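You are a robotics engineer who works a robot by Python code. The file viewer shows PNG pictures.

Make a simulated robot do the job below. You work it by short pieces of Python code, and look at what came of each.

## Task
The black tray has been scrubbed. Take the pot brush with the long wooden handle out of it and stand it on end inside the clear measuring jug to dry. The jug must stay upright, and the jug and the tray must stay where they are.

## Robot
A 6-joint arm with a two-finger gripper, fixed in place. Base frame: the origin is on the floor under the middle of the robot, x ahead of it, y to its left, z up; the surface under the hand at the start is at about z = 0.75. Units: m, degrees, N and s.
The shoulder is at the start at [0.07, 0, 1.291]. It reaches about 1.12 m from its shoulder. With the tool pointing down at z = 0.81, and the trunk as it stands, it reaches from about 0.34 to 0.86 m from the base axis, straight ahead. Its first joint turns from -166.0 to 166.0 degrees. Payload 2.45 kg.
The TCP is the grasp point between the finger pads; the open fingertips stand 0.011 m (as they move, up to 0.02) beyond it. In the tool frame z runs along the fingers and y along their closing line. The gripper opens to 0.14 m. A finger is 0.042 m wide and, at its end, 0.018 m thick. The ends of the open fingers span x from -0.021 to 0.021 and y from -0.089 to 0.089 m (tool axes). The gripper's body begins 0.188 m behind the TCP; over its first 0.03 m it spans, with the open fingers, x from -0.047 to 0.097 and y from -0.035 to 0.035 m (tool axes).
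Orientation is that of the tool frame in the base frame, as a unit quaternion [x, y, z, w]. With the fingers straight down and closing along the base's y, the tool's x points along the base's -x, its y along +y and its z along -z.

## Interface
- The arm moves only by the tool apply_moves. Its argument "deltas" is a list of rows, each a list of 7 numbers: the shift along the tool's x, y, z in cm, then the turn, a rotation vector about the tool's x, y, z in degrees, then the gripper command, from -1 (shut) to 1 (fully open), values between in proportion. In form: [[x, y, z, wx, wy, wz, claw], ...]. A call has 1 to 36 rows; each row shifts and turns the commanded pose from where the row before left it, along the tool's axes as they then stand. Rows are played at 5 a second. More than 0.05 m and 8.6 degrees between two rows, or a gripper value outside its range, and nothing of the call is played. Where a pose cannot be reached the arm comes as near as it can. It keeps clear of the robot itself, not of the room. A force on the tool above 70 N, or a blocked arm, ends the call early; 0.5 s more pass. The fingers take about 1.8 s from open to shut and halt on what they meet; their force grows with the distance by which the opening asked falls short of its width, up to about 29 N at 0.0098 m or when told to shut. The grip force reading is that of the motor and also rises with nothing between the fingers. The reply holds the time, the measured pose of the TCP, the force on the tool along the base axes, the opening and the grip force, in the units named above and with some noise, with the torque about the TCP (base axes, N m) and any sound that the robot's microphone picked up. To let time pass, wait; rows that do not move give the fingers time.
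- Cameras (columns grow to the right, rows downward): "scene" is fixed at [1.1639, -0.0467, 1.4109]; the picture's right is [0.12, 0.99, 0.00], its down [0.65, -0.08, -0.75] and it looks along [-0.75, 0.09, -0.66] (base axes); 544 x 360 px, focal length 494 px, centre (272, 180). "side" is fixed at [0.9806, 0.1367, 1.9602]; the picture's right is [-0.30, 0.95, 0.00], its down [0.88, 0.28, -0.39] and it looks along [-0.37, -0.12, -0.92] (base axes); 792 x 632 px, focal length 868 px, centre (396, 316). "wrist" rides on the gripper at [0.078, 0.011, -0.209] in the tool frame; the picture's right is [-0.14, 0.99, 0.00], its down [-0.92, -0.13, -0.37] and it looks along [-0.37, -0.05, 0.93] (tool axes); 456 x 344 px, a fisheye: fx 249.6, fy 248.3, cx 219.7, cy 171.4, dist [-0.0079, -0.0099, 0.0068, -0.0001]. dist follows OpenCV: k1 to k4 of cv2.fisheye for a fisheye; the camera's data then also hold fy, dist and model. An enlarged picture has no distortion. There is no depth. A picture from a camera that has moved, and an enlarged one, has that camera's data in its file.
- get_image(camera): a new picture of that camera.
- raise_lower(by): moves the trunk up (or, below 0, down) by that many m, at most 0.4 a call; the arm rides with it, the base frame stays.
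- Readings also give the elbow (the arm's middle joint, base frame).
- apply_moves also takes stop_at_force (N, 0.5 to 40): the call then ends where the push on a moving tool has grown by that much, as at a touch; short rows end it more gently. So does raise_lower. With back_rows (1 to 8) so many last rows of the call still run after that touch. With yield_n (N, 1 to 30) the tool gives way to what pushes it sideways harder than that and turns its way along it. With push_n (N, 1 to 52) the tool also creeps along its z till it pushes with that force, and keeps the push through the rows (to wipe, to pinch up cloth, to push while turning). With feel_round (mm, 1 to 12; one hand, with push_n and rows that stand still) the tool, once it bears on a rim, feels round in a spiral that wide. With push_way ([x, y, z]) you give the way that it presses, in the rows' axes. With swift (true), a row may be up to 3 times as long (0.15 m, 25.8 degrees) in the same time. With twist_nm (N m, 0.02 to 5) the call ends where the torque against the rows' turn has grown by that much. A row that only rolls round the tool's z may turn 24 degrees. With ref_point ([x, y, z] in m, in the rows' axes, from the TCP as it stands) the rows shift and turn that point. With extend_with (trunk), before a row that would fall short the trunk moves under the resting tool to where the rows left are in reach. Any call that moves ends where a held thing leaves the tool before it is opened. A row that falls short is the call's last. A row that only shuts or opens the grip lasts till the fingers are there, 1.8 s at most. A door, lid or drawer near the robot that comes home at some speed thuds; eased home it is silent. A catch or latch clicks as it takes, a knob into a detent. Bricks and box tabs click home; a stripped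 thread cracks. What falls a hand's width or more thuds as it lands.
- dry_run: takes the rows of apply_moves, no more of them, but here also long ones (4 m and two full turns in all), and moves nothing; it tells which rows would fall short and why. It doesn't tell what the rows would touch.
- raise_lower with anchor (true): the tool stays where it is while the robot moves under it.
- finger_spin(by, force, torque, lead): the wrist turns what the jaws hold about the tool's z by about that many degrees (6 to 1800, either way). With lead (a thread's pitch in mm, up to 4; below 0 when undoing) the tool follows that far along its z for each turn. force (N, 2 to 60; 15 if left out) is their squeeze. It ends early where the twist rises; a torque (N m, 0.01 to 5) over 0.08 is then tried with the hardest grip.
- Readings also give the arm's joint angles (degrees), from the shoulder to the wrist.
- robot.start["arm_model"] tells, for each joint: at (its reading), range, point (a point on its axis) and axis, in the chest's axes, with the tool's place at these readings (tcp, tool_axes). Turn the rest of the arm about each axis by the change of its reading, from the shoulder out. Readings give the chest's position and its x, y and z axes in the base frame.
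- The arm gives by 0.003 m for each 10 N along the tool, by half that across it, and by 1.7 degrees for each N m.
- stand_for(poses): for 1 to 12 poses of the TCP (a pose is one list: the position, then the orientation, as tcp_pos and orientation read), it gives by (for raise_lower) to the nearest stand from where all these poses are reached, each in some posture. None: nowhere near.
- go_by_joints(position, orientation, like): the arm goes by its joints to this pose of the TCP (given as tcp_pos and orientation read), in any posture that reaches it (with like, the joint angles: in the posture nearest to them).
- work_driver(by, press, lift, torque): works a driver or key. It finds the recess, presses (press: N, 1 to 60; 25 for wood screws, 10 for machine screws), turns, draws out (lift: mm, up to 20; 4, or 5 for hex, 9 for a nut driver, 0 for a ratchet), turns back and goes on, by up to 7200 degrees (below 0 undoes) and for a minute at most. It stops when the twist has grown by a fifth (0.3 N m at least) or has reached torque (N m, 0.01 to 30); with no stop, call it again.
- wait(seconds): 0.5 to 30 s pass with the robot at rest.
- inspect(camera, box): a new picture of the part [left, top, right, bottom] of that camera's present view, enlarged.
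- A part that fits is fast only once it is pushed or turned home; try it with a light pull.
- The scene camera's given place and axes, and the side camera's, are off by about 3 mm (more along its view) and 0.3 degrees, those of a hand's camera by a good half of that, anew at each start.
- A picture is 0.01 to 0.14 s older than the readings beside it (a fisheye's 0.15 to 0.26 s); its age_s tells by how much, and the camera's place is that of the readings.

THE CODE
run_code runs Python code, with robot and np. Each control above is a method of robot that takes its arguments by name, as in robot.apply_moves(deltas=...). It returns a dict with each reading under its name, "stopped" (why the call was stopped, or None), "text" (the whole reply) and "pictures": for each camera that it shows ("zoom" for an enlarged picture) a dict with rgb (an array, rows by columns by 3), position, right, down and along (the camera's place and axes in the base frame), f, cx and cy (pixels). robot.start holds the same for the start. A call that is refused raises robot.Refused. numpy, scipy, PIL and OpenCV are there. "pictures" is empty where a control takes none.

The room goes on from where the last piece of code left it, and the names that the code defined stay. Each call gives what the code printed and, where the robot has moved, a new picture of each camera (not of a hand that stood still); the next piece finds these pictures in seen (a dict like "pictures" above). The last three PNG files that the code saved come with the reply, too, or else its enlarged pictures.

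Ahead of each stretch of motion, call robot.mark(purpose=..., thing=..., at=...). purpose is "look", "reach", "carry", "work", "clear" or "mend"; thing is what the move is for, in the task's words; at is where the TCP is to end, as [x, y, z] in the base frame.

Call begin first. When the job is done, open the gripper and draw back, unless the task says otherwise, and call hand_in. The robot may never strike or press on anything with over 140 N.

Request:
begin()

```text
The code runs in /workdir/runs/start0.
t: 0.0
tcp_pos: [0.4942, -0.2253, 0.9959]
orientation: [-0.001, 1.0, -0.001, 0.0]
contact_force: [-0.8, -0.1, 0.9]
torque: [0.0, 0.01, 0.03]
grip_width: 0.1402
finger_force: 0.0
joint angles: [28.0, 31.1, 0.0, 118.2, 0.0, 30.7, -28.0]
elbow: [0.2915, -0.1168, 1.6275]
trunk travel left (down, up): [-0.101, 0.129]
chest position: [0.0403, 0.0011, 1.2899]
chest axes: [[1.0, 0.0004, 0.0], [-0.0004, 1.0, 0.0], [0.0, 0.0, 1.0]]
at 0 s; pictures: scene, wrist, side
```

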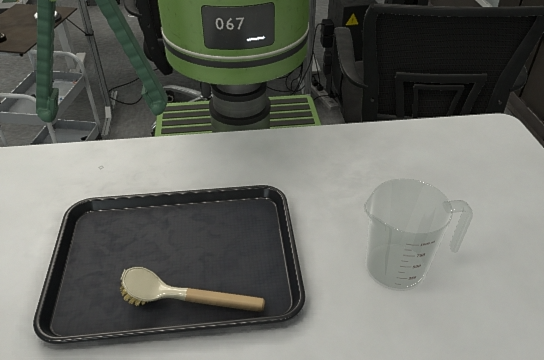

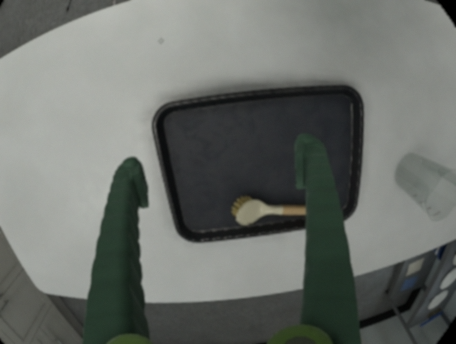

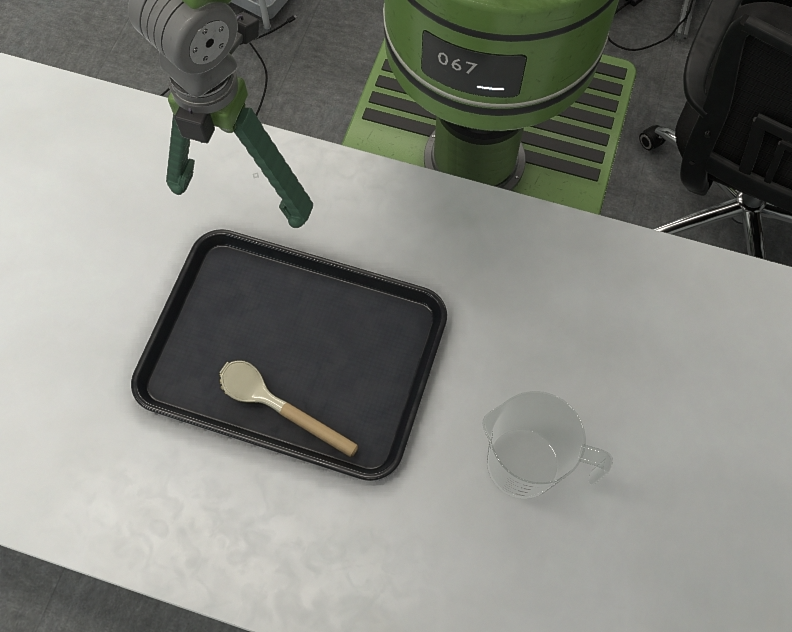

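```python
from PIL import Image
print(robot.start.keys())
print(robot.start['arm_model'])
P=robot.start['pictures']
for k,v in P.items(): print(k,{a:b for a,b in v.items() if a!='rgb'})
Z={}
Z['sb']=robot.inspect(camera='side',box=[200,335,380,475])['pictures']['zoom']
Z['cb']=robot.inspect(camera='scene',box=[105,240,285,340])['pictures']['zoom']
Z['wb']=robot.inspect(camera='wrist',box=[215,170,325,250])['pictures']['zoom']
for k,v in Z.items():
    print(k,v['rgb'].shape,{a:b for a,b in v.items() if a!='rgb'})
    Image.fromarray(v['rgb']).save(k+'.png')
```

```text
dict_keys(['stopped', 'text', 't', 'tcp_pos', 'orientation', 'contact_force', 'torque', 'grip_width', 'finger_force', 'joint angles', 'elbow', 'trunk travel left (down, up)', 'chest position', 'chest axes', 'pictures', 'arm_model'])
{'at': [27.96, 31.09, 0.0, 118.22, 0.03, 30.69, -28.01], 'range': [[-164.0, 164.0], [-84.0, 118.0], [0.0, 0.0], [2.0, 147.0], [-164.0, 164.0], [-115.0, 115.0], [-172.0, 172.0]], 'point': [[0.03, 0.0, -0.175], [0.03, 0.0, 0.0], [0.0869, -0.0302, 0.1069], [0.2501, -0.1168, 0.3355], [0.3359, -0.1624, 0.2503], [0.4536, -0.2248, 0.0257], [0.4536, -0.2248, -0.0443]], 'axis': [[0.0, 0.0, -1.0], [0.4688, 0.8833, 0.0], [0.0, 0.0, 0.0], [0.4688, 0.8833, 0.0], [0.4508, -0.2393, -0.86], [0.4692, 0.8831, 0.0002], [0.0001, 0.0002, -1.0]], 'slides': [False, False, False, False, False, False, False], 'tcp': [0.4536, -0.2248, -0.2943], 'tool_axes': [[-1.0, -0.0006, -0.0001], [-0.0006, 1.0, 0.0002], [0.0001, 0.0002, -1.0]]}
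scene {'position': array([ 1.1639, -0.0467,  1.4109]), 'right': array([0.1174, 0.9931, 0.    ]), 'down': array([ 0.6516, -0.077 , -0.7546]), 'along': array([-0.7494,  0.0886, -0.6561]), 'f': 494.5, 'cx': 272.0, 'cy': 180.0, 'age_s': 0.072}
wrist {'position': array([ 0.4166, -0.2158,  1.206 ]), 'right': array([ 1.367e-01,  9.906e-01, -2.000e-04]), 'down': array([ 0.9212, -0.127 ,  0.3677]), 'along': array([ 0.3643, -0.0504, -0.9299]), 'f': 249.6, 'cx': 219.7, 'cy': 171.4, 'fy': 248.3, 'dist': array([-0.0079, -0.0099,  0.0068, -0.0001]), 'model': 'fisheye', 'age_s': 0.185}
side {'position': array([0.9806, 0.1367, 1.9602]), 'right': array([-0.3047,  0.9525,  0.    ]), 'down': array([ 0.8782,  0.2809, -0.387 ]), 'along': array([-0.3686, -0.1179, -0.9221]), 'f': 868.2, 'cx': 396.0, 'cy': 316.0, 'age_s': 0.115}
sb (632, 792, 3) {'position': array([0.9806, 0.1367, 1.9602]), 'right': array([-0.3047,  0.9525,  0.    ]), 'down': array([ 0.8782,  0.2809, -0.387 ]), 'along': array([-0.3686, -0.1179, -0.9221]), 'f': 3820.1, 'cx': 862.4, 'cy': -75.6, 'age_s': 0.115}
cb (360, 544, 3) {'position': array([ 1.1639, -0.0467,  1.4109]), 'right': array([0.1174, 0.9931, 0.    ]), 'down': array([ 0.6516, -0.077 , -0.7546]), 'along': array([-0.7494,  0.0886, -0.6561]), 'f': 1494.6, 'cx': 504.7, 'cy': -152.4, 'age_s': 0.072}
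wb (456, 456, 3) {'position': array([ 0.4166, -0.2158,  1.206 ]), 'right': array([ 1.367e-01,  9.906e-01, -2.000e-04]), 'down': array([ 0.9212, -0.127 ,  0.3677]), 'along': array([ 0.3643, -0.0504, -0.9299]), 'f': 935.9, 'cx': 18.0, 'cy': 66.2, 'age_s': 0.185}
at 0 s; pictures: sb.png, cb.png, wb.png
```

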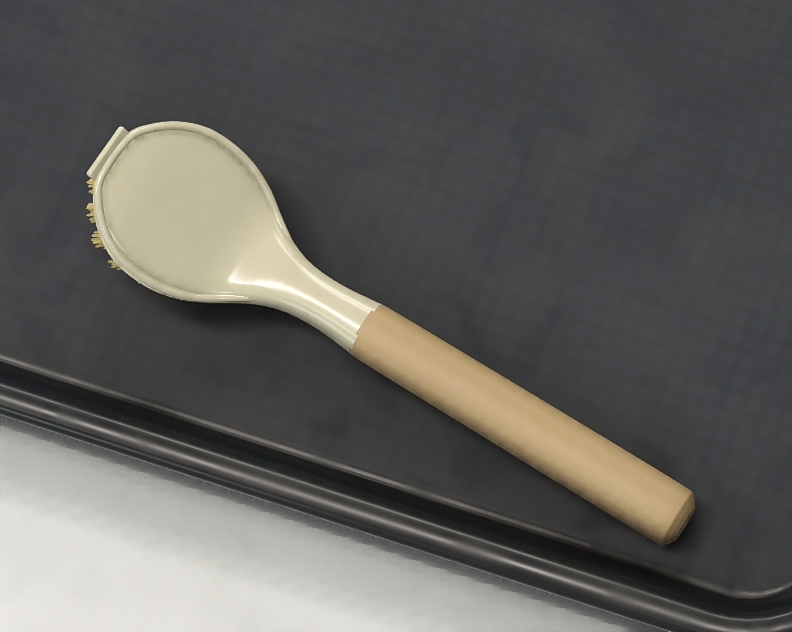

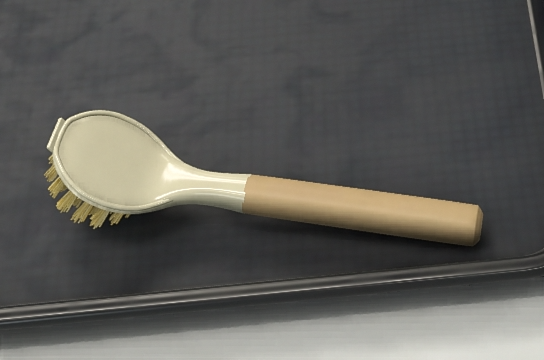

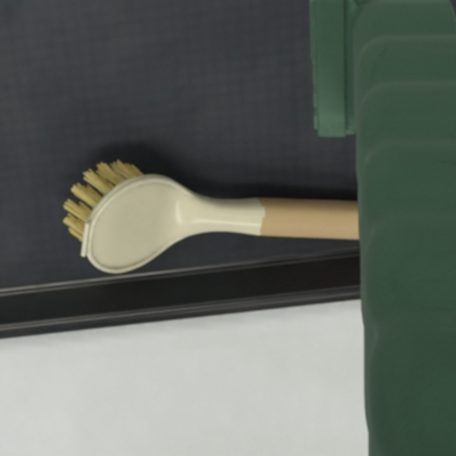

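```python
Z['sj']=robot.inspect(camera='side',box=[465,380,625,510])['pictures']['zoom']
Z['cj']=robot.inspect(camera='scene',box=[330,170,510,300])['pictures']['zoom']
Z['wj']=robot.inspect(camera='wrist',box=[376,140,456,230])['pictures']['zoom']
for k in ['sj','cj','wj']:
    v=Z[k]
    print(k,v['rgb'].shape,{a:b for a,b in v.items() if a!='rgb'})
    im=Image.fromarray(v['rgb'])
    if k!='sj': im=im.resize((im.width*2,im.height*2),Image.LANCZOS)
    im.save(k+'.png')
```

```text
sj (632, 792, 3) {'position': array([0.9806, 0.1367, 1.9602]), 'right': array([-0.3047,  0.9525,  0.    ]), 'down': array([ 0.8782,  0.2809, -0.387 ]), 'along': array([-0.3686, -0.1179, -0.9221]), 'f': 4220.8, 'cx': -328.4, 'cy': -311.1, 'age_s': 0.115}
cj (360, 544, 3) {'position': array([ 1.1639, -0.0467,  1.4109]), 'right': array([0.1174, 0.9931, 0.    ]), 'down': array([ 0.6516, -0.077 , -0.7546]), 'along': array([-0.7494,  0.0886, -0.6561]), 'f': 1369.5, 'cx': -137.8, 'cy': 27.7, 'age_s': 0.072}
wj (456, 456, 3) {'position': array([ 0.4166, -0.2158,  1.206 ]), 'right': array([ 1.367e-01,  9.906e-01, -2.000e-04]), 'down': array([ 0.9212, -0.127 ,  0.3677]), 'along': array([ 0.3643, -0.0504, -0.9299]), 'f': 617.1, 'cx': -449.7, 'cy': 174.0, 'age_s': 0.185}
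at 0 s; pictures: sj.png, cj.png, wj.png
```

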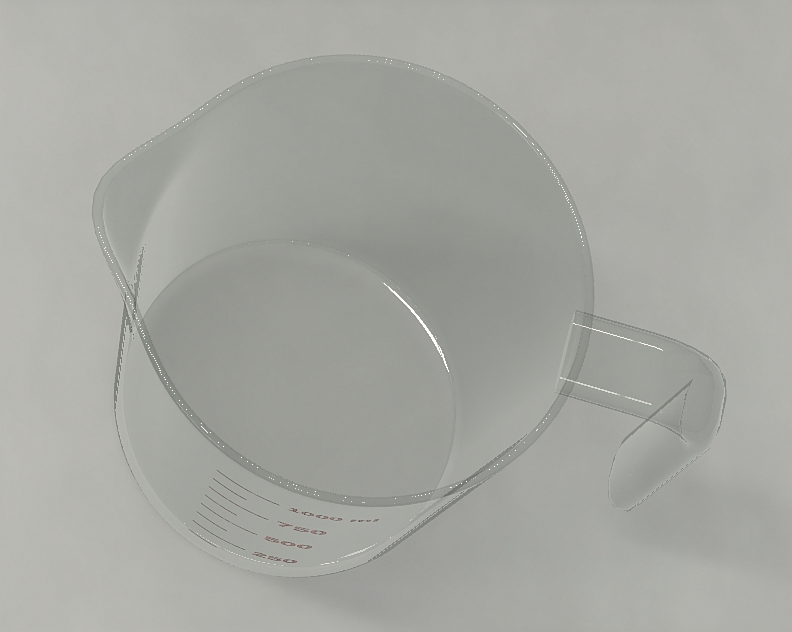

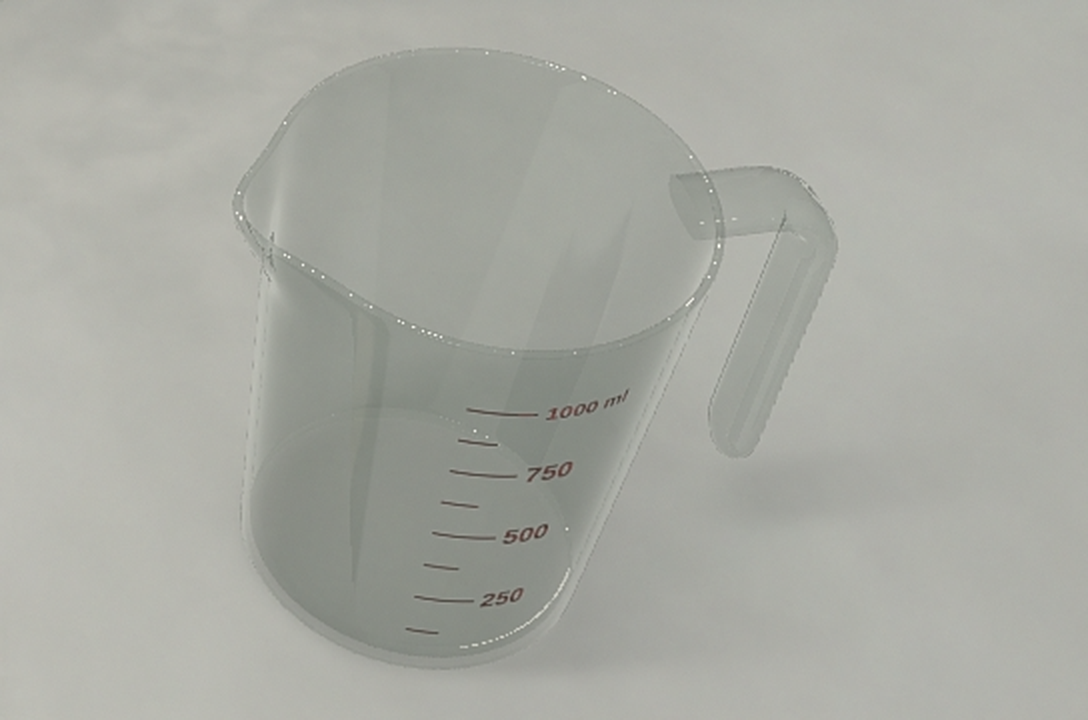

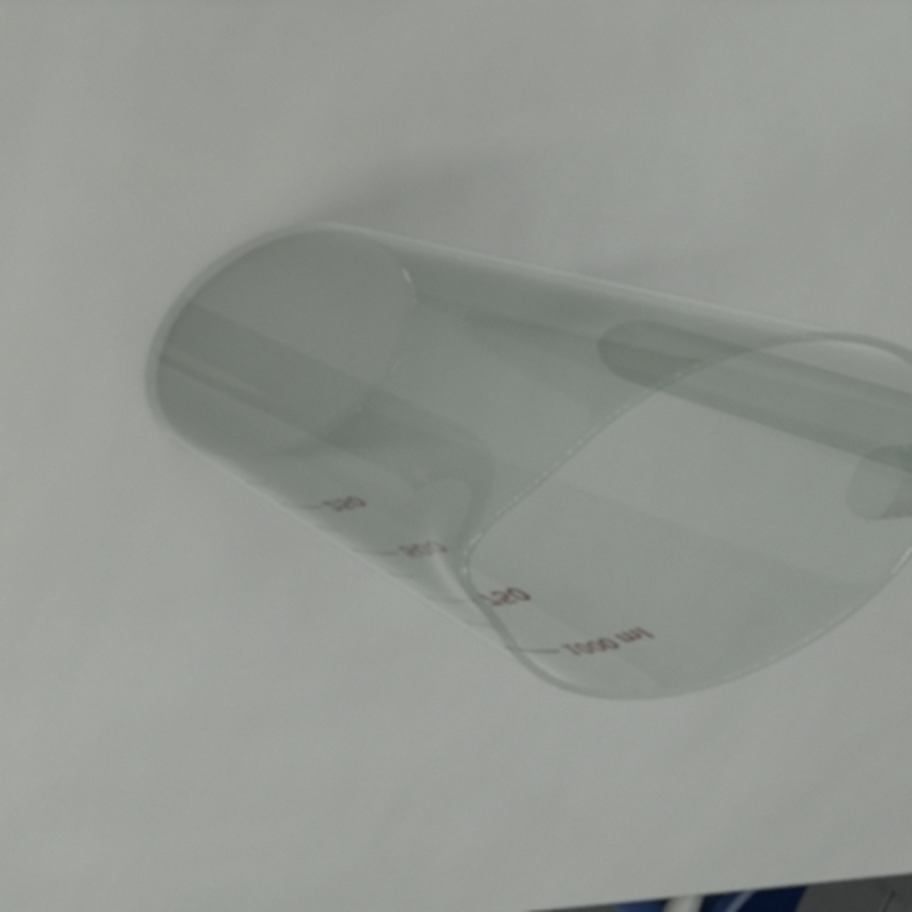

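```python
from scipy.optimize import least_squares
from scipy.spatial.transform import Rotation as Rot, Slerp
np.set_printoptions(precision=4,suppress=True)
def ray(c,u,v):
    d=c['along']+c['right']*(u-c['cx'])/c['f']+c['down']*(v-c['cy'])/c['f']
    return np.array(c['position']),d/np.linalg.norm(d)
def proj(c,p):
    q=np.array(p)-c['position']
    z=q@c['along']
    return np.stack([c['cx']+c['f']*(q@c['right'])/z,c['cy']+c['f']*(q@c['down'])/z],-1)
def tri(*obs):
    A=np.zeros((3,3));b=np.zeros(3);rs=[]
    for c,u,v in obs:
        o,d=ray(c,u,v);M=np.eye(3)-np.outer(d,d);A+=M;b+=M@o;rs.append((o,M))
    p=np.linalg.solve(A,b)
    return p,[round(float(np.linalg.norm(M@(p-o))),4) for o,M in rs]
def onz(c,u,v,z):
    o,d=ray(c,u,v);return o+d*(z-o[2])/d[2]
print('scraper a',tri((Z['sb'],122,127),(Z['cb'],61,118),(Z['wb'],86,223)))
print('scraper b',tri((Z['sb'],88,175),(Z['cb'],48,149),(Z['wb'],82,256)))
print('joint',tri((Z['sb'],366,328),(Z['cb'],246,194),(Z['wb'],262,217)))
print('end',tri((Z['sb'],680,519),(Z['cb'],479,226)))
print('head centre',tri((Z['sb'],185,210),(Z['cb'],112,160),(Z['wb'],132,225)))
print('spout',tri((Z['sj'],95,200),(Z['cj'],235/2,205/2),(Z['wj'],464/2,562/2)))
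print('1000 right',tri((Z['sj'],279,504),(Z['cj'],538/2,415/2),(Z['wj'],558/2,651/2)))
print('250 right',tri((Z['sj'],245,550),(Z['cj'],474/2,601/2),(Z['wj'],320/2,508/2)))
rim={'sj':[(350,54),(450,75),(520,124),(570,197),(594,300),(560,410),(500,468),(400,505),(300,492),(200,430),(260,76)],
'cj':[(x/2,y/2) for x,y in [(450,46),(560,64),(650,112),(705,170),(724,235),(692,305),(620,346),(540,356),(440,340),(350,63)]],
'wj':[(x/2,y/2) for x,y in [(630,700),(720,686),(820,638),(900,567),(830,333),(740,348),(560,682)]]}
base={'sj':[(114,400),(130,470),(180,535),(240,568),(300,577),(350,569)],
'cj':[(x/2,y/2) for x,y in [(243,540),(275,600),(340,648),(430,669),(500,657),(550,625)]],
'wj':[(x/2,y/2) for x,y in [(146,380),(160,325),(210,267),(270,232),(160,420)]]}
def fit(D,x0):
    def f(x):
        return [np.linalg.norm(onz(Z[k],u,v,x[2])[:2]-x[:2])-x[3] for k in D for u,v in D[k]]
    r=least_squares(f,x0);return r.x,np.abs(r.fun).max()
print('rim',fit(rim,[.65,.2,.9,.06]))
print('base',fit(base,[.65,.2,.75,.05]))
for uv in [(215,230),(447,300),(385,480),(131,395)]:
    print(onz(P['side'],*uv,0.775))
for uv in [(0,357),(300,463),(600,568)]:
    print('rim in',onz(Z['sb'],*uv,0.775))
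```

```text
scraper a (array([ 0.6586, -0.2147,  0.8088]), [0.0008, 0.0011, 0.0009])
scraper b (array([ 0.6771, -0.219 ,  0.8085]), [0.0005, 0.0008, 0.0007])
joint (array([ 0.6893, -0.1238,  0.7737]), [0.0007, 0.0005, 0.0012])
end (array([ 0.7166, -0.0079,  0.7655]), [0.001, 0.001])
head centre (array([ 0.6738, -0.191 ,  0.7905]), [0.0009, 0.0011, 0.0015])
spout (array([0.6579, 0.1498, 0.898 ]), [0.0017, 0.0024, 0.0015])
1000 right (array([0.7158, 0.2178, 0.8724]), [0.001, 0.0017, 0.0008])
250 right (array([0.7103, 0.2181, 0.7875]), [0.0008, 0.0018, 0.0011])
rim (array([0.6565, 0.2218, 0.896 , 0.0598]), np.float64(0.0020978384552685983))
base (array([0.6567, 0.2215, 0.7526, 0.0506]), np.float64(0.0015460190614422428))
[ 0.4548 -0.325   0.775 ]
[0.459  0.0498 0.775 ]
[0.7438 0.0451 0.775 ]
[ 0.7383 -0.3376  0.775 ]
rim in [ 0.7348 -0.2328  0.775 ]
rim in [ 0.738  -0.1285  0.775 ]
rim in [ 0.7409 -0.0266  0.775 ]
at 0 s; pictures: none, as the robot has not moved
```

```python
Z['sg']=robot.inspect(camera='side',box=[130,60,350,240])['pictures']['zoom']
Z['cg']=robot.inspect(camera='scene',box=[0,0,200,132])['pictures']['zoom']
Z['wg']=robot.inspect(camera='wrist',box=[70,100,380,344])['pictures']['zoom']
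for k in ['sg','cg','wg']:
    v=Z[k]
    print(k,v['rgb'].shape,{a:b for a,b in v.items() if a!='rgb'})
    im=Image.fromarray(v['rgb'])
    if k!='sg': im=im.resize((im.width*2,im.height*2),Image.LANCZOS)
    im.save(k+'.png')
```

```text
sg (632, 792, 3) {'position': array([0.9806, 0.1367, 1.9602]), 'right': array([-0.3047,  0.9525,  0.    ]), 'down': array([ 0.8782,  0.2809, -0.387 ]), 'along': array([-0.3686, -0.1179, -0.9221]), 'f': 3048.4, 'cx': 943.7, 'cy': 898.8, 'age_s': 0.115}
cg (360, 544, 3) {'position': array([ 1.1639, -0.0467,  1.4109]), 'right': array([0.1174, 0.9931, 0.    ]), 'down': array([ 0.6516, -0.077 , -0.7546]), 'along': array([-0.7494,  0.0886, -0.6561]), 'f': 1345.2, 'cx': 739.8, 'cy': 489.6, 'age_s': 0.072}
wg (456, 456, 3) {'position': array([ 0.4166, -0.2158,  1.206 ]), 'right': array([ 0.1367,  0.9906, -0.0002]), 'down': array([ 0.9212, -0.127 ,  0.3677]), 'along': array([ 0.3643, -0.0504, -0.9299]), 'f': 248.8, 'cx': 216.5, 'cy': 141.7, 'age_s': 0.185}
at 0 s; pictures: sg.png, cg.png, wg.png
```

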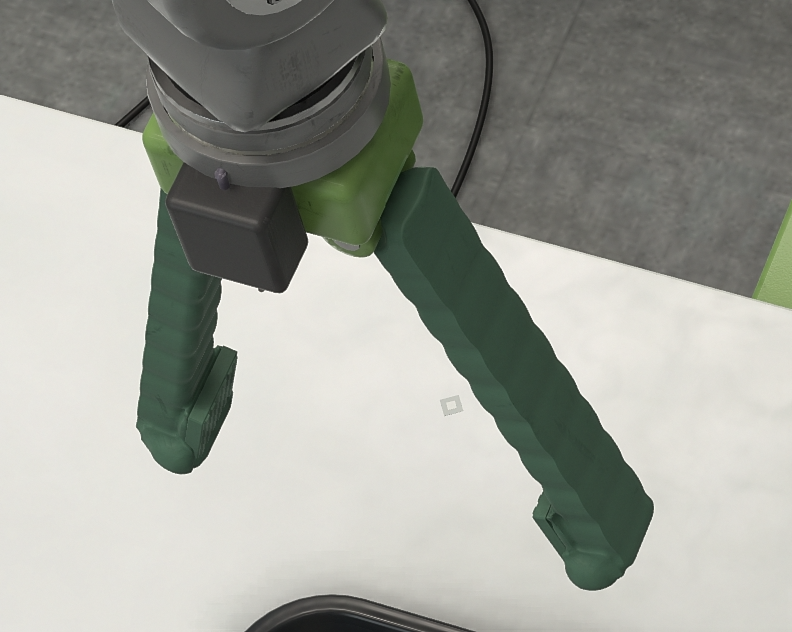

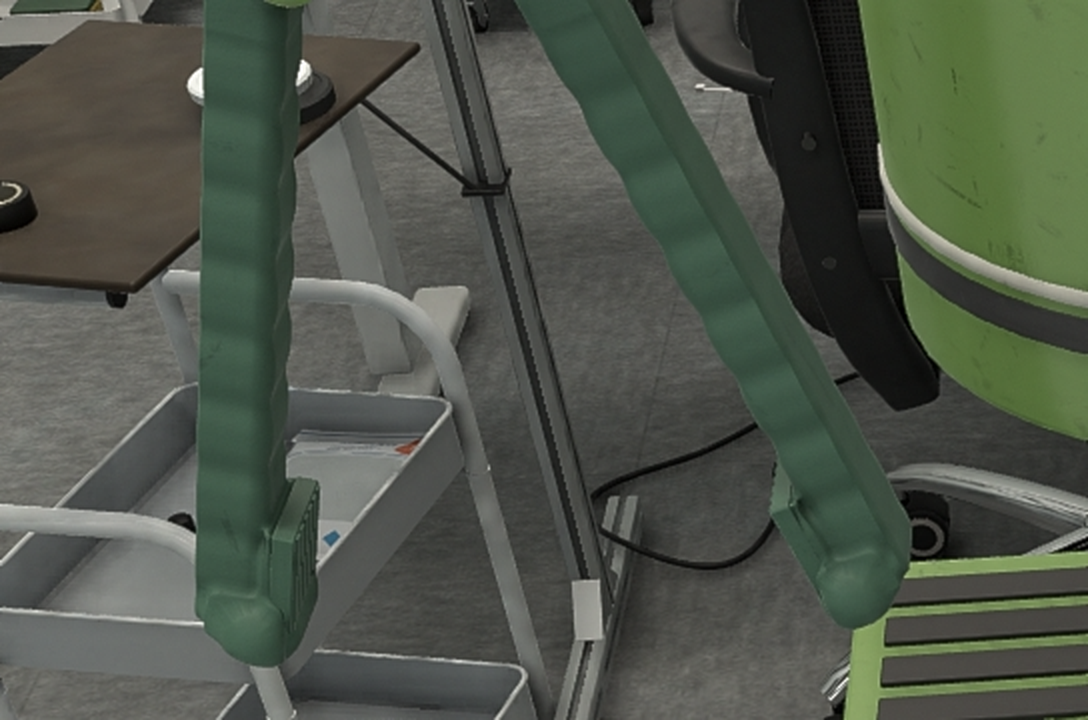

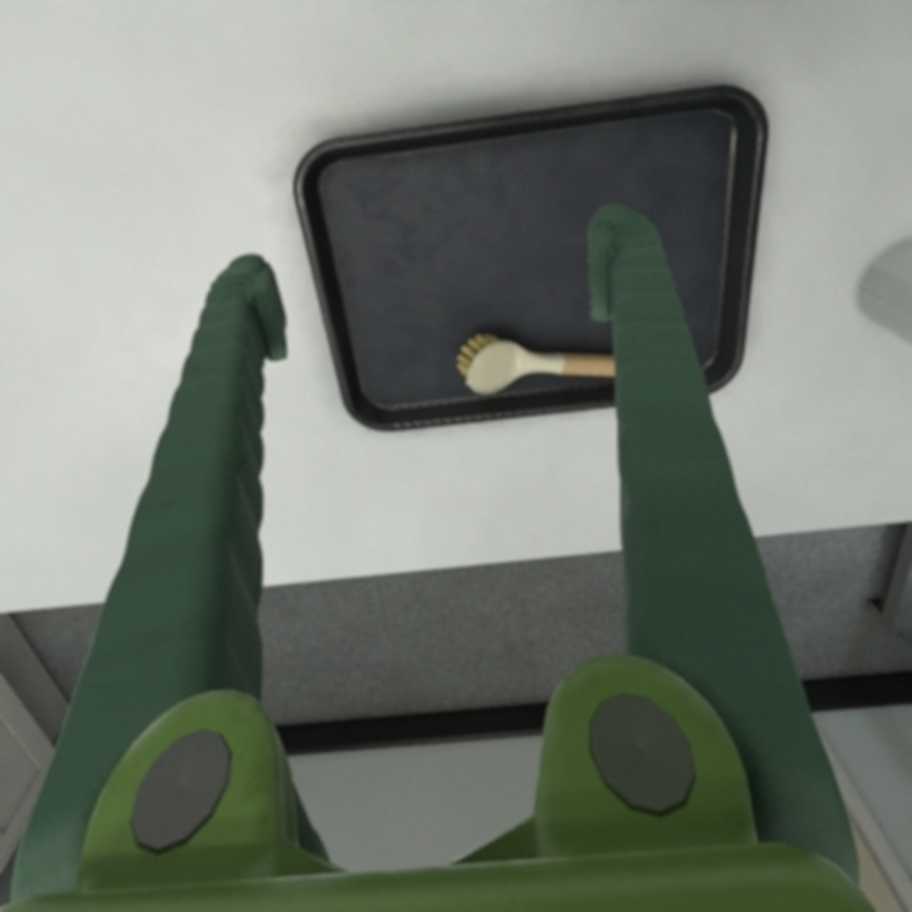

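```python
import cv2
Z['s2']=robot.inspect(camera='side',box=[215,360,365,480])['pictures']['zoom']
Z['c2']=robot.inspect(camera='scene',box=[115,250,275,355])['pictures']['zoom']
Z['w2']=robot.inspect(camera='wrist',box=[222,175,312,255])['pictures']['zoom']
def ortho(c,z,x0,x1,y0,y1,s=0.00025):
    xs=np.arange(x0,x1,s);ys=np.arange(y0,y1,s)
    X,Y=np.meshgrid(xs,ys,indexing='ij')
    uv=proj(c,np.stack([X,Y,np.full_like(X,z)],-1)).astype(np.float32)-0.5
    im=cv2.remap(c['rgb'],uv[...,0],uv[...,1],cv2.INTER_LINEAR)
    im=(255*(im/255.)**0.6).astype(np.uint8)
    for x in np.arange(np.ceil(x0*100)/100,x1,0.01):
        r=int(round((x-x0)/s));cv2.line(im,(0,r),(12,r),(255,0,0),1);cv2.putText(im,'%.2f'%x,(14,r+4),0,0.35,(255,0,0))
        cv2.line(im,(490,r),(500,r),(255,0,0),1)
    for y in np.arange(np.ceil(y0*50)/50,y1,0.02):
        r=int(round((y-y0)/s));cv2.line(im,(r,0),(r,12),(255,0,0),1);cv2.putText(im,'%.2f'%y,(r-15,24),0,0.35,(255,0,0))
    return im
for k in ['s2','c2','w2']:
    Image.fromarray(ortho(Z[k],0.773,0.64,0.77,-0.24,0.01)).save(k+'.png')
```

```text
at 0 s; pictures: s2.png, c2.png, w2.png
```

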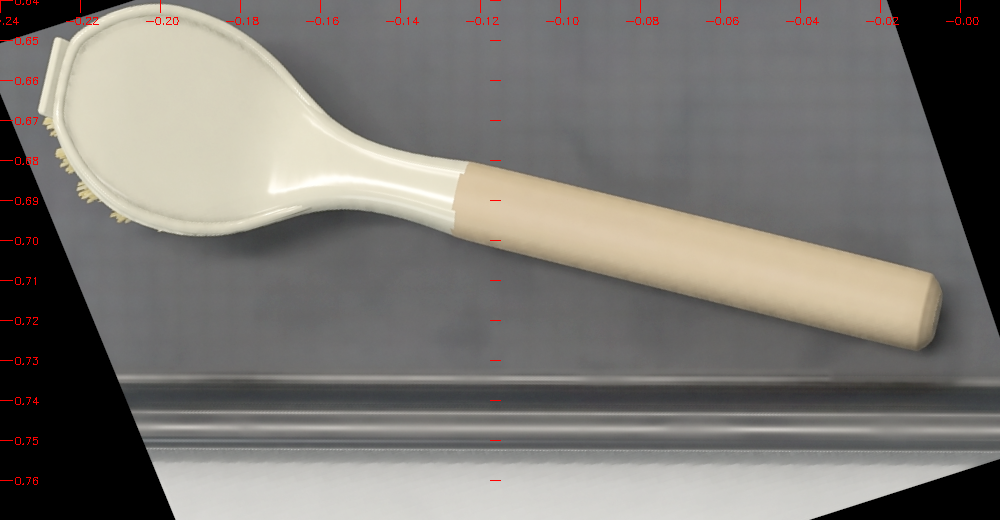

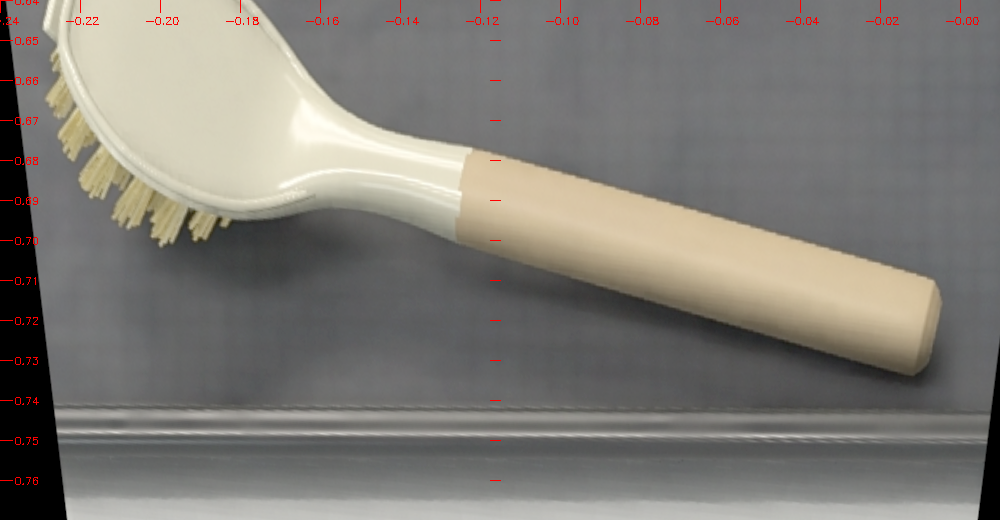

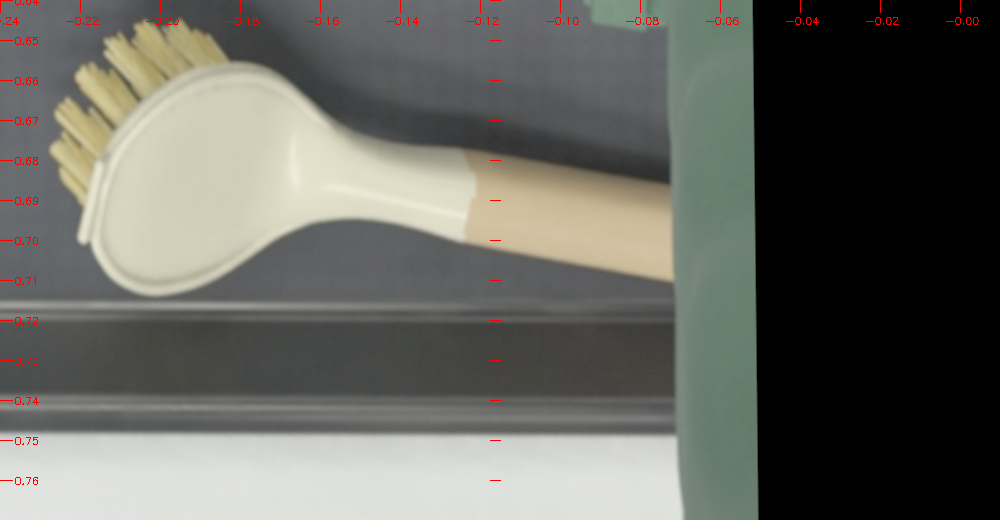

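```python
E=np.array([0.7166,-0.006,0.7645]);Jt=np.array([0.6892,-0.1238,0.7725])
ax=(Jt-E)/np.linalg.norm(Jt-E)   # end -> head
ah=ax.copy();ah[2]=0;ah/=np.linalg.norm(ah)
UP=np.array([0,0,1.])
JC=np.array([0.6566,0.2217]);FLOOR=0.754
def Rg(th):
    th=np.radians(th)
    z=-UP*np.cos(th)-ah*np.sin(th);x=ah*np.cos(th)-UP*np.sin(th)
    return np.stack([x,np.cross(z,x),z],1)
def fingers(w,rr=0.006):
    pts=[]
    for sg in (1,-1):
      for y in (w/2+rr,w/2+0.020-rr):
        for x in (-0.021+rr,0.021-rr):
          for z in np.arange(0.02-rr,-0.15,-0.003): pts.append([x,sg*y,z])
    return np.array(pts),rr
def jugclear(p):
    r=np.linalg.norm(p[:,:2]-JC,axis=1);z=p[:,2]
    ri=0.048+(0.0575-0.048)*(np.minimum(z,0.896)-0.753)/0.143
    return np.where(z<=0.896,ri-r,np.hypot(ri-r,z-0.896))
def grasp(th,s,gap=0.003):
    R=Rg(th);F,rr=fingers(0.02)
    low=(F@R.T)[:,2].min()-rr
    p=E+ax*s;p[2]=FLOOR+gap-low
    return p,R
def place(pg,R,t,u0,az,zend=0.7535):
    t=np.radians(t);d=np.array([np.cos(np.radians(az)),np.sin(np.radians(az)),0])
    a2=UP*np.cos(t)+d*np.sin(t);y2=np.cross(-UP,d)
    y1=R[:,1]
    B1=np.stack([ax,y1,np.cross(ax,y1)],1);B2=np.stack([a2,y2,np.cross(a2,y2)],1)
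    M=B2@B1.T
    e=np.array([*JC,zend+0.007*np.sin(t)])+d*u0
    return e+M@(pg-E),M@R
for th in (25,30,35,40,45):
  for s in (0.11,0.12,0.13):
    pg,R=grasp(th,s)
    line=(E+np.arange(0.05,0.18,0.0005)[:,None]*ax-pg)@R
    ins=(np.abs(line[:,0])<0.017)&(line[:,2]<0.015)
    ss=np.arange(0.05,0.18,0.0005)[ins]
    out=[]
    for u0,t in ((-0.032,22),(-0.032,25),(-0.032,28),(-0.024,22)):
        p2,R2=place(pg,R,t,u0,325);F,rr=fingers(0.03)
        out.append(round(1000*(jugclear(F@R2.T+p2).min()-rr),1))
    print(th,s,'z',pg[2].round(4),'contact s',ss.min().round(3),ss.max().round(3),np.array(out))
```

```text
25 0.11 z 0.782 contact s 0.099 0.124 [-3.7  2.   6.3  1.6]
25 0.12 z 0.782 contact s 0.107 0.135 [4.2 7.4 2.9 6. ]
25 0.13 z 0.782 contact s 0.116 0.145 [ 9.3  4.4 -0.8  3.3]
30 0.11 z 0.7826 contact s 0.1 0.124 [0.2 5.9 6.8 5.9]
30 0.12 z 0.7826 contact s 0.109 0.134 [7.6 7.9 3.5 6.5]
30 0.13 z 0.7826 contact s 0.118 0.145 [ 9.7  4.9 -0.2  3.8]
35 0.11 z 0.7831 contact s 0.101 0.123 [3.9 9.5 7.4 9.4]
35 0.12 z 0.7831 contact s 0.11 0.134 [10.5  8.4  4.1  6.9]
35 0.13 z 0.7831 contact s 0.12 0.144 [10.1  5.4  0.5  4.2]
40 0.11 z 0.7834 contact s 0.102 0.123 [ 7.3 11.5  7.9  9.8]
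40 0.12 z 0.7834 contact s 0.111 0.134 [12.8  8.9  4.7  7.4]
40 0.13 z 0.7834 contact s 0.12 0.144 [10.5  6.   1.1  4.7]
45 0.11 z 0.7835 contact s 0.102 0.123 [10.3 11.9  8.5 10.2]
45 0.12 z 0.7835 contact s 0.111 0.134 [13.1  9.4  5.3  7.8]
45 0.13 z 0.7835 contact s 0.12 0.145 [11.   6.5  1.8  5.2]
at 0 s; pictures: none, as the robot has not moved
```

```python
def pose(r): return np.array(r['tcp_pos']),Rot.from_quat(r['orientation']).as_matrix()
def g(w): return float(np.clip(w/0.07-1,-1,1))
def rows(p,R,path):
    out=[]
    for q,Q,c in path:
        out.append([*(100*R.T@(q-p)),*Rot.from_matrix(R.T@Q).as_rotvec(degrees=True),c]);p,R=q,Q
    return [[float(x) for x in r] for r in out]
def ease(u): return u*u*(3-2*u)
def bez(C,u):
    C=[np.array(c,float) for c in C]
    while len(C)>1: C=[a+(b-a)*u for a,b in zip(C,C[1:])]
    return C[0]
def slerp(A,B,u): return A@Rot.from_rotvec(Rot.from_matrix(A.T@B).as_rotvec()*u).as_matrix()
def lim(rw):
    a=np.array(rw);return len(a),np.linalg.norm(a[:,:3],axis=1).max().round(2),np.linalg.norm(a[:,3:6],axis=1).max().round(2)
p0,R0=pose(robot.start)
pg,RG=grasp(38,0.113)
ppre=pg+UP*0.045+ah*0.01
print(pg,ppre)
for az in (325,):
    p2,R2=place(pg,RG,26,-0.032,az);p1,R1=place(pg,RG,20,-0.01,az,0.92)
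    print(p1,p2,R2)
    print(robot.dry_run(deltas=rows(p0,R0,[(ppre,RG,0),(pg,RG,0),(pg+UP*.08,RG,0),(p1,R1,0),(p2,R2,0),(p2-R2[:,2]*.14,R2,0)]))['text'])
N=20
path=[(bez([p0,p0+[0.10,0.04,-0.02],ppre+UP*0.08+ah*0.015,ppre],ease(i/N)),slerp(R0,RG,ease(min(1,i/(N-1)))),g(0.14+(0.035-0.14)*min(1,i/(N-5)))) for i in range(1,N+1)]
rw=rows(p0,R0,path);print(lim(rw));print(robot.dry_run(deltas=rw)['text'])
```

```text
[ 0.6911 -0.1158  0.7833] [ 0.6888 -0.1256  0.8283]
[0.6716 0.2112 1.0331] [0.6629 0.2173 0.8637] [[ 0.7583 -0.5736  0.3097]
 [-0.531  -0.8192 -0.2169]
 [ 0.3781  0.     -0.9258]]
every row is in reach
(20, np.float64(2.28), np.float64(6.66))
every row is in reach
at 0 s; pictures: scene, wrist, side
```

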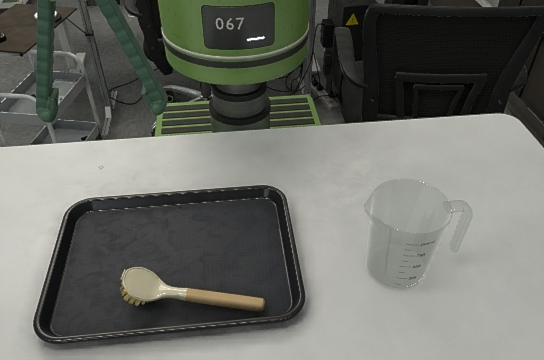

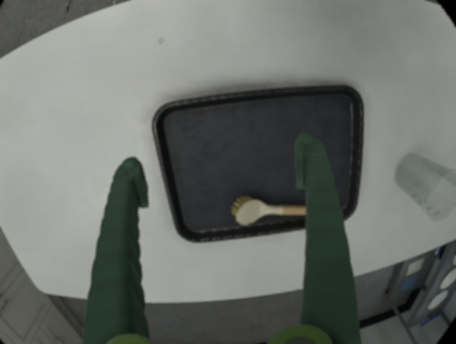

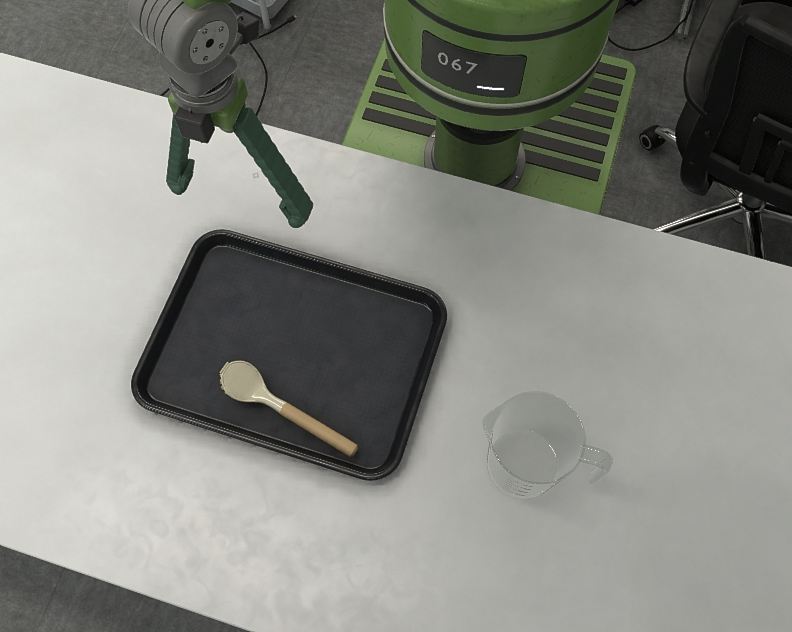

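```python
robot.mark(purpose='reach',thing='pot brush with the long wooden handle',at=pg.tolist())
r=robot.apply_moves(deltas=rw);print(r['text'])
def zoom(k,cam,box,sc=2):
    Z[k]=robot.inspect(camera=cam,box=box)['pictures']['zoom']
    im=Image.fromarray(Z[k]['rgb']);im.resize((im.width*sc,im.height*sc),Image.LANCZOS).save(k+'.png')
zoom('s3','side',[200,320,390,475],1);zoom('c3','scene',[90,200,290,340]);zoom('w3','wrist',[150,100,290,300])
```

```text
t: 4.5
tcp_pos: [0.6897, -0.1245, 0.8277]
orientation: [-0.588, 0.741, 0.204, 0.253]
contact_force: [-0.5, 0.3, 0.1]
torque: [0.02, 0.02, 0.05]
grip_width: 0.0349
finger_force: 0.0
joint angles: [28.8, 72.6, 0.0, 73.5, 45.6, 56.1, -139.3]
elbow: [0.4271, -0.1951, 1.375]
joints allow a turn about the tool's z of: [310.0, -30.0]
trunk travel left (down, up): [-0.101, 0.129]
chest position: [0.0405, 0.001, 1.2899]
chest axes: [[1.0, 0.0, -0.0001], [0.0, 1.0, 0.0001], [0.0001, -0.0001, 1.0]]
at 4 s; pictures: scene, wrist, side, s3.png, c3.png, w3.png
```

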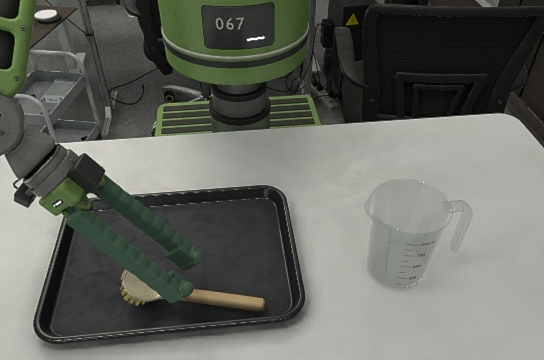

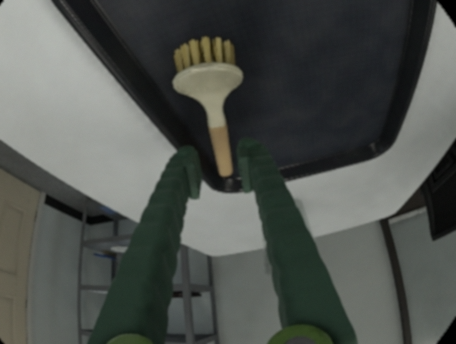

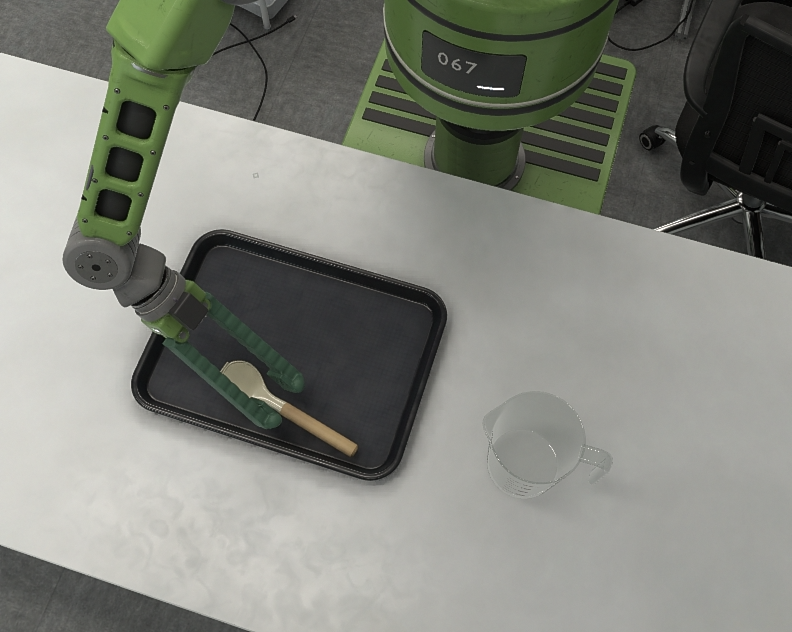

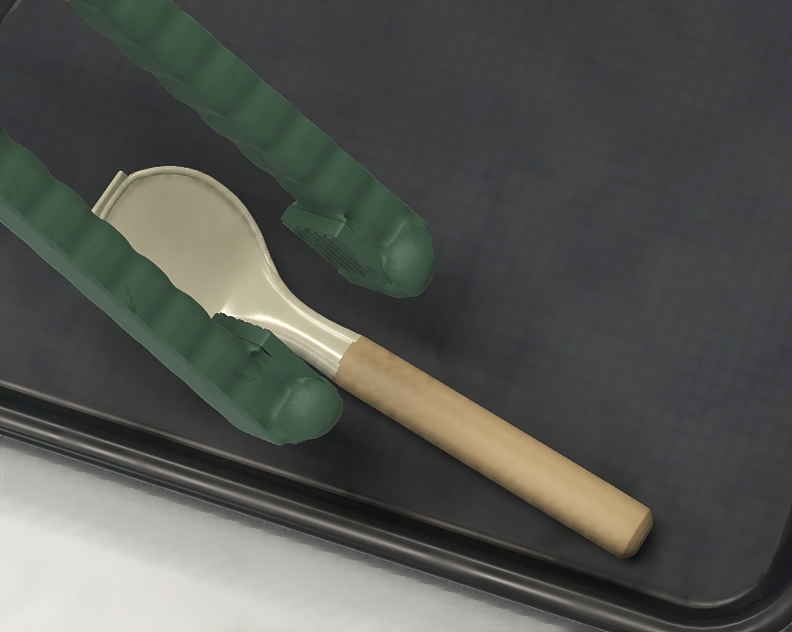

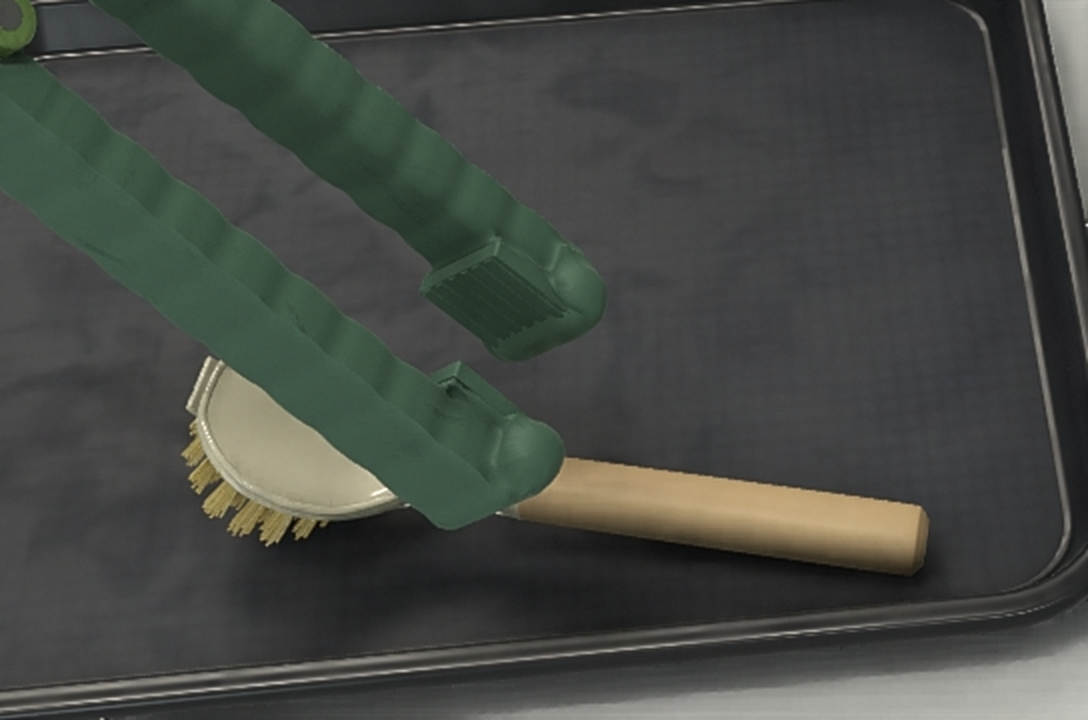

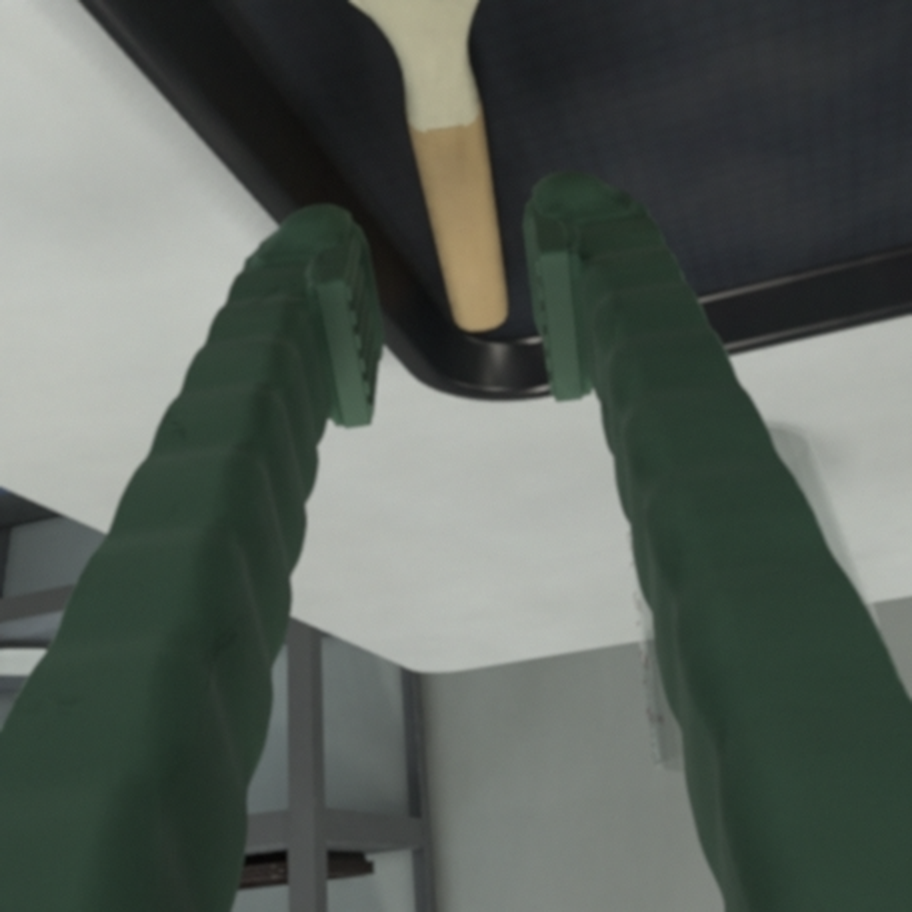

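```python
p,R=pose(r)
def T(t): return (t[0]-p)@R,t[1]
s3,c3,w3=Z['s3'],Z['c3'],Z['w3']
print('far pad back upper',T(tri((s3,281,219),(c3,493/2,253/2))))
print('near pad back upper',T(tri((s3,219,313),(c3,459/2,362/2))))
print('far ball',T(tri((s3,407,256),(c3,574/2,286/2))))
print('near ball',T(tri((s3,315,404),(c3,530/2,453/2))))
print('near outer corner -x',T(tri((s3,283,441),(c3,490/2,482/2))))
print('near outer corner +x',T(tri((s3,238,431),(c3,443/2,527/2),(w3,246/2,262/2))))
print('far pad back lower',T(tri((w3,558/2,399/2),(c3,424/2,296/2))))
def ony(c,u,v,y):
    o,d=ray(c,u,v);o=(o-p)@R;d=d@R;return o+d*(y-o[1])/d[1]
for uv in [(493,253),(424,296),(568,310),(495,349)]: print('pad',ony(c3,uv[0]/2,uv[1]/2,0.0175))
print('joint pred',2*proj(w3,Jt),'end pred',2*proj(w3,E),'tcp',2*proj(w3,p))
print('joint',tri((Z['sb'],366,328),(Z['cb'],246,194),(Z['wb'],262,217),(w3,443/2,110/2)))
print('in tool',(Jt-p)@R,(E-p)@R, w3['f'])
for k,sc in (('s3',1),('c3',2)):
    im=cv2.resize(Z[k]['rgb'],None,fx=sc,fy=sc)
    for sg in(1,-1):
        V=np.array([[x,sg*y,z] for x in(-.021,.021) for y in(.0175,.0425) for z in(-.06,.02)])
        U=(sc*proj(Z[k],V@R.T+p)).round().astype(int)
        for i in range(8):
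            for b in(1,2,4):
                if not i&b: cv2.line(im,tuple(map(int,U[i])),tuple(map(int,U[i|b])),(255,0,0),1)
    Image.fromarray(im).save(k+'o.png')
```

```text
far pad back upper (array([-0.0201,  0.0095, -0.0402]), [0.0089, 0.0089])
near pad back upper (array([-0.0176, -0.0264, -0.0378]), [0.0087, 0.0087])
far ball (array([-0.0165,  0.0279,  0.0027]), [0.0005, 0.0005])
near ball (array([-0.0153, -0.0297,  0.0055]), [0.0001, 0.0001])
near outer corner -x (array([-0.0187, -0.0469, -0.0032]), [0.0029, 0.0029])
near outer corner +x (array([ 0.0106, -0.046 ,  0.0043]), [0.002, 0.001, 0.0023])
far pad back lower (array([-0.0056,  0.0119, -0.037 ]), [0.0098, 0.0098])
pad [-0.0171  0.0175 -0.0275]
pad [ 0.0147  0.0175 -0.0245]
pad [-0.0185  0.0175  0.0022]
pad [0.0136 0.0175 0.0039]
joint pred [430.4899  97.493 ] end pred [472.7091 311.3337] tcp [446.7688 284.8163]
joint (array([ 0.6887, -0.1233,  0.7749]), [0.0015, 0.0016, 0.0006, 0.0025])
in tool [0.0335 0.0004 0.0439] [-0.057   0.0002  0.1245] 509.1
at 4 s; pictures: s3o.png, c3o.png
```

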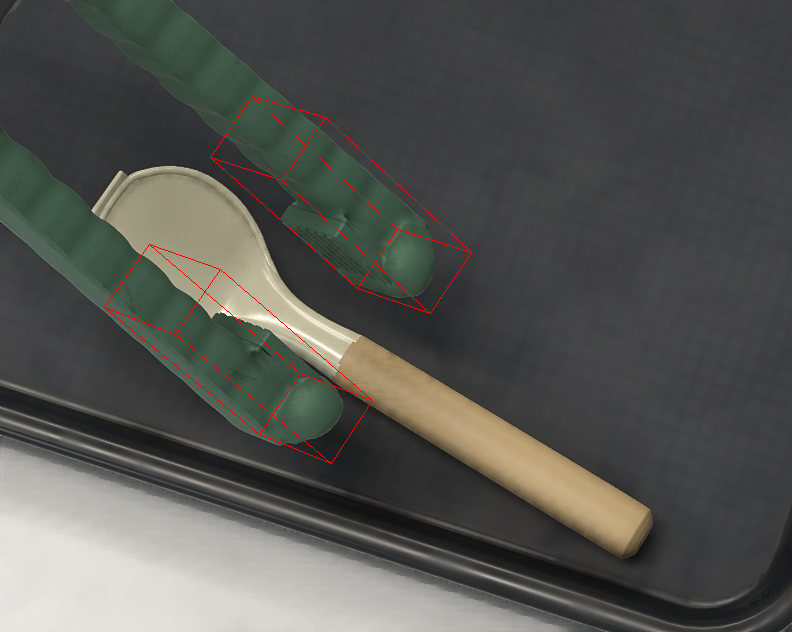

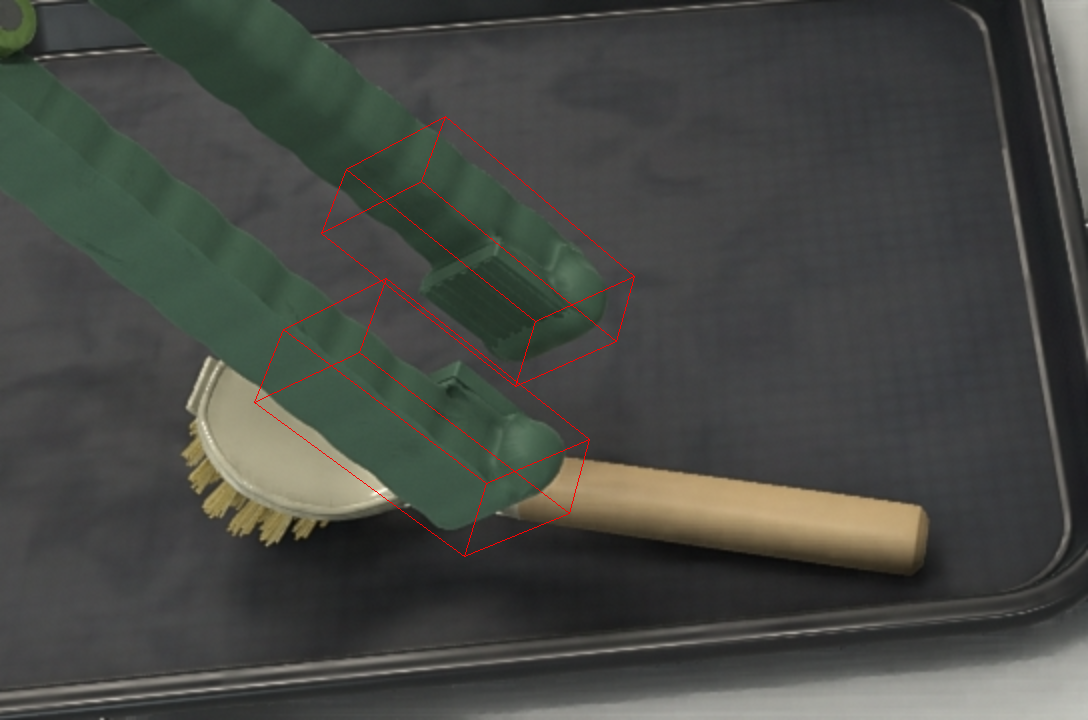

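```python
zoom('s4','side',[235,355,330,435],1);zoom('c4','scene',[135,240,235,310]);zoom('w4','wrist',[168,110,278,205])
```

```text
at 4 s; pictures: s4.png, c4.png, w4.png
```

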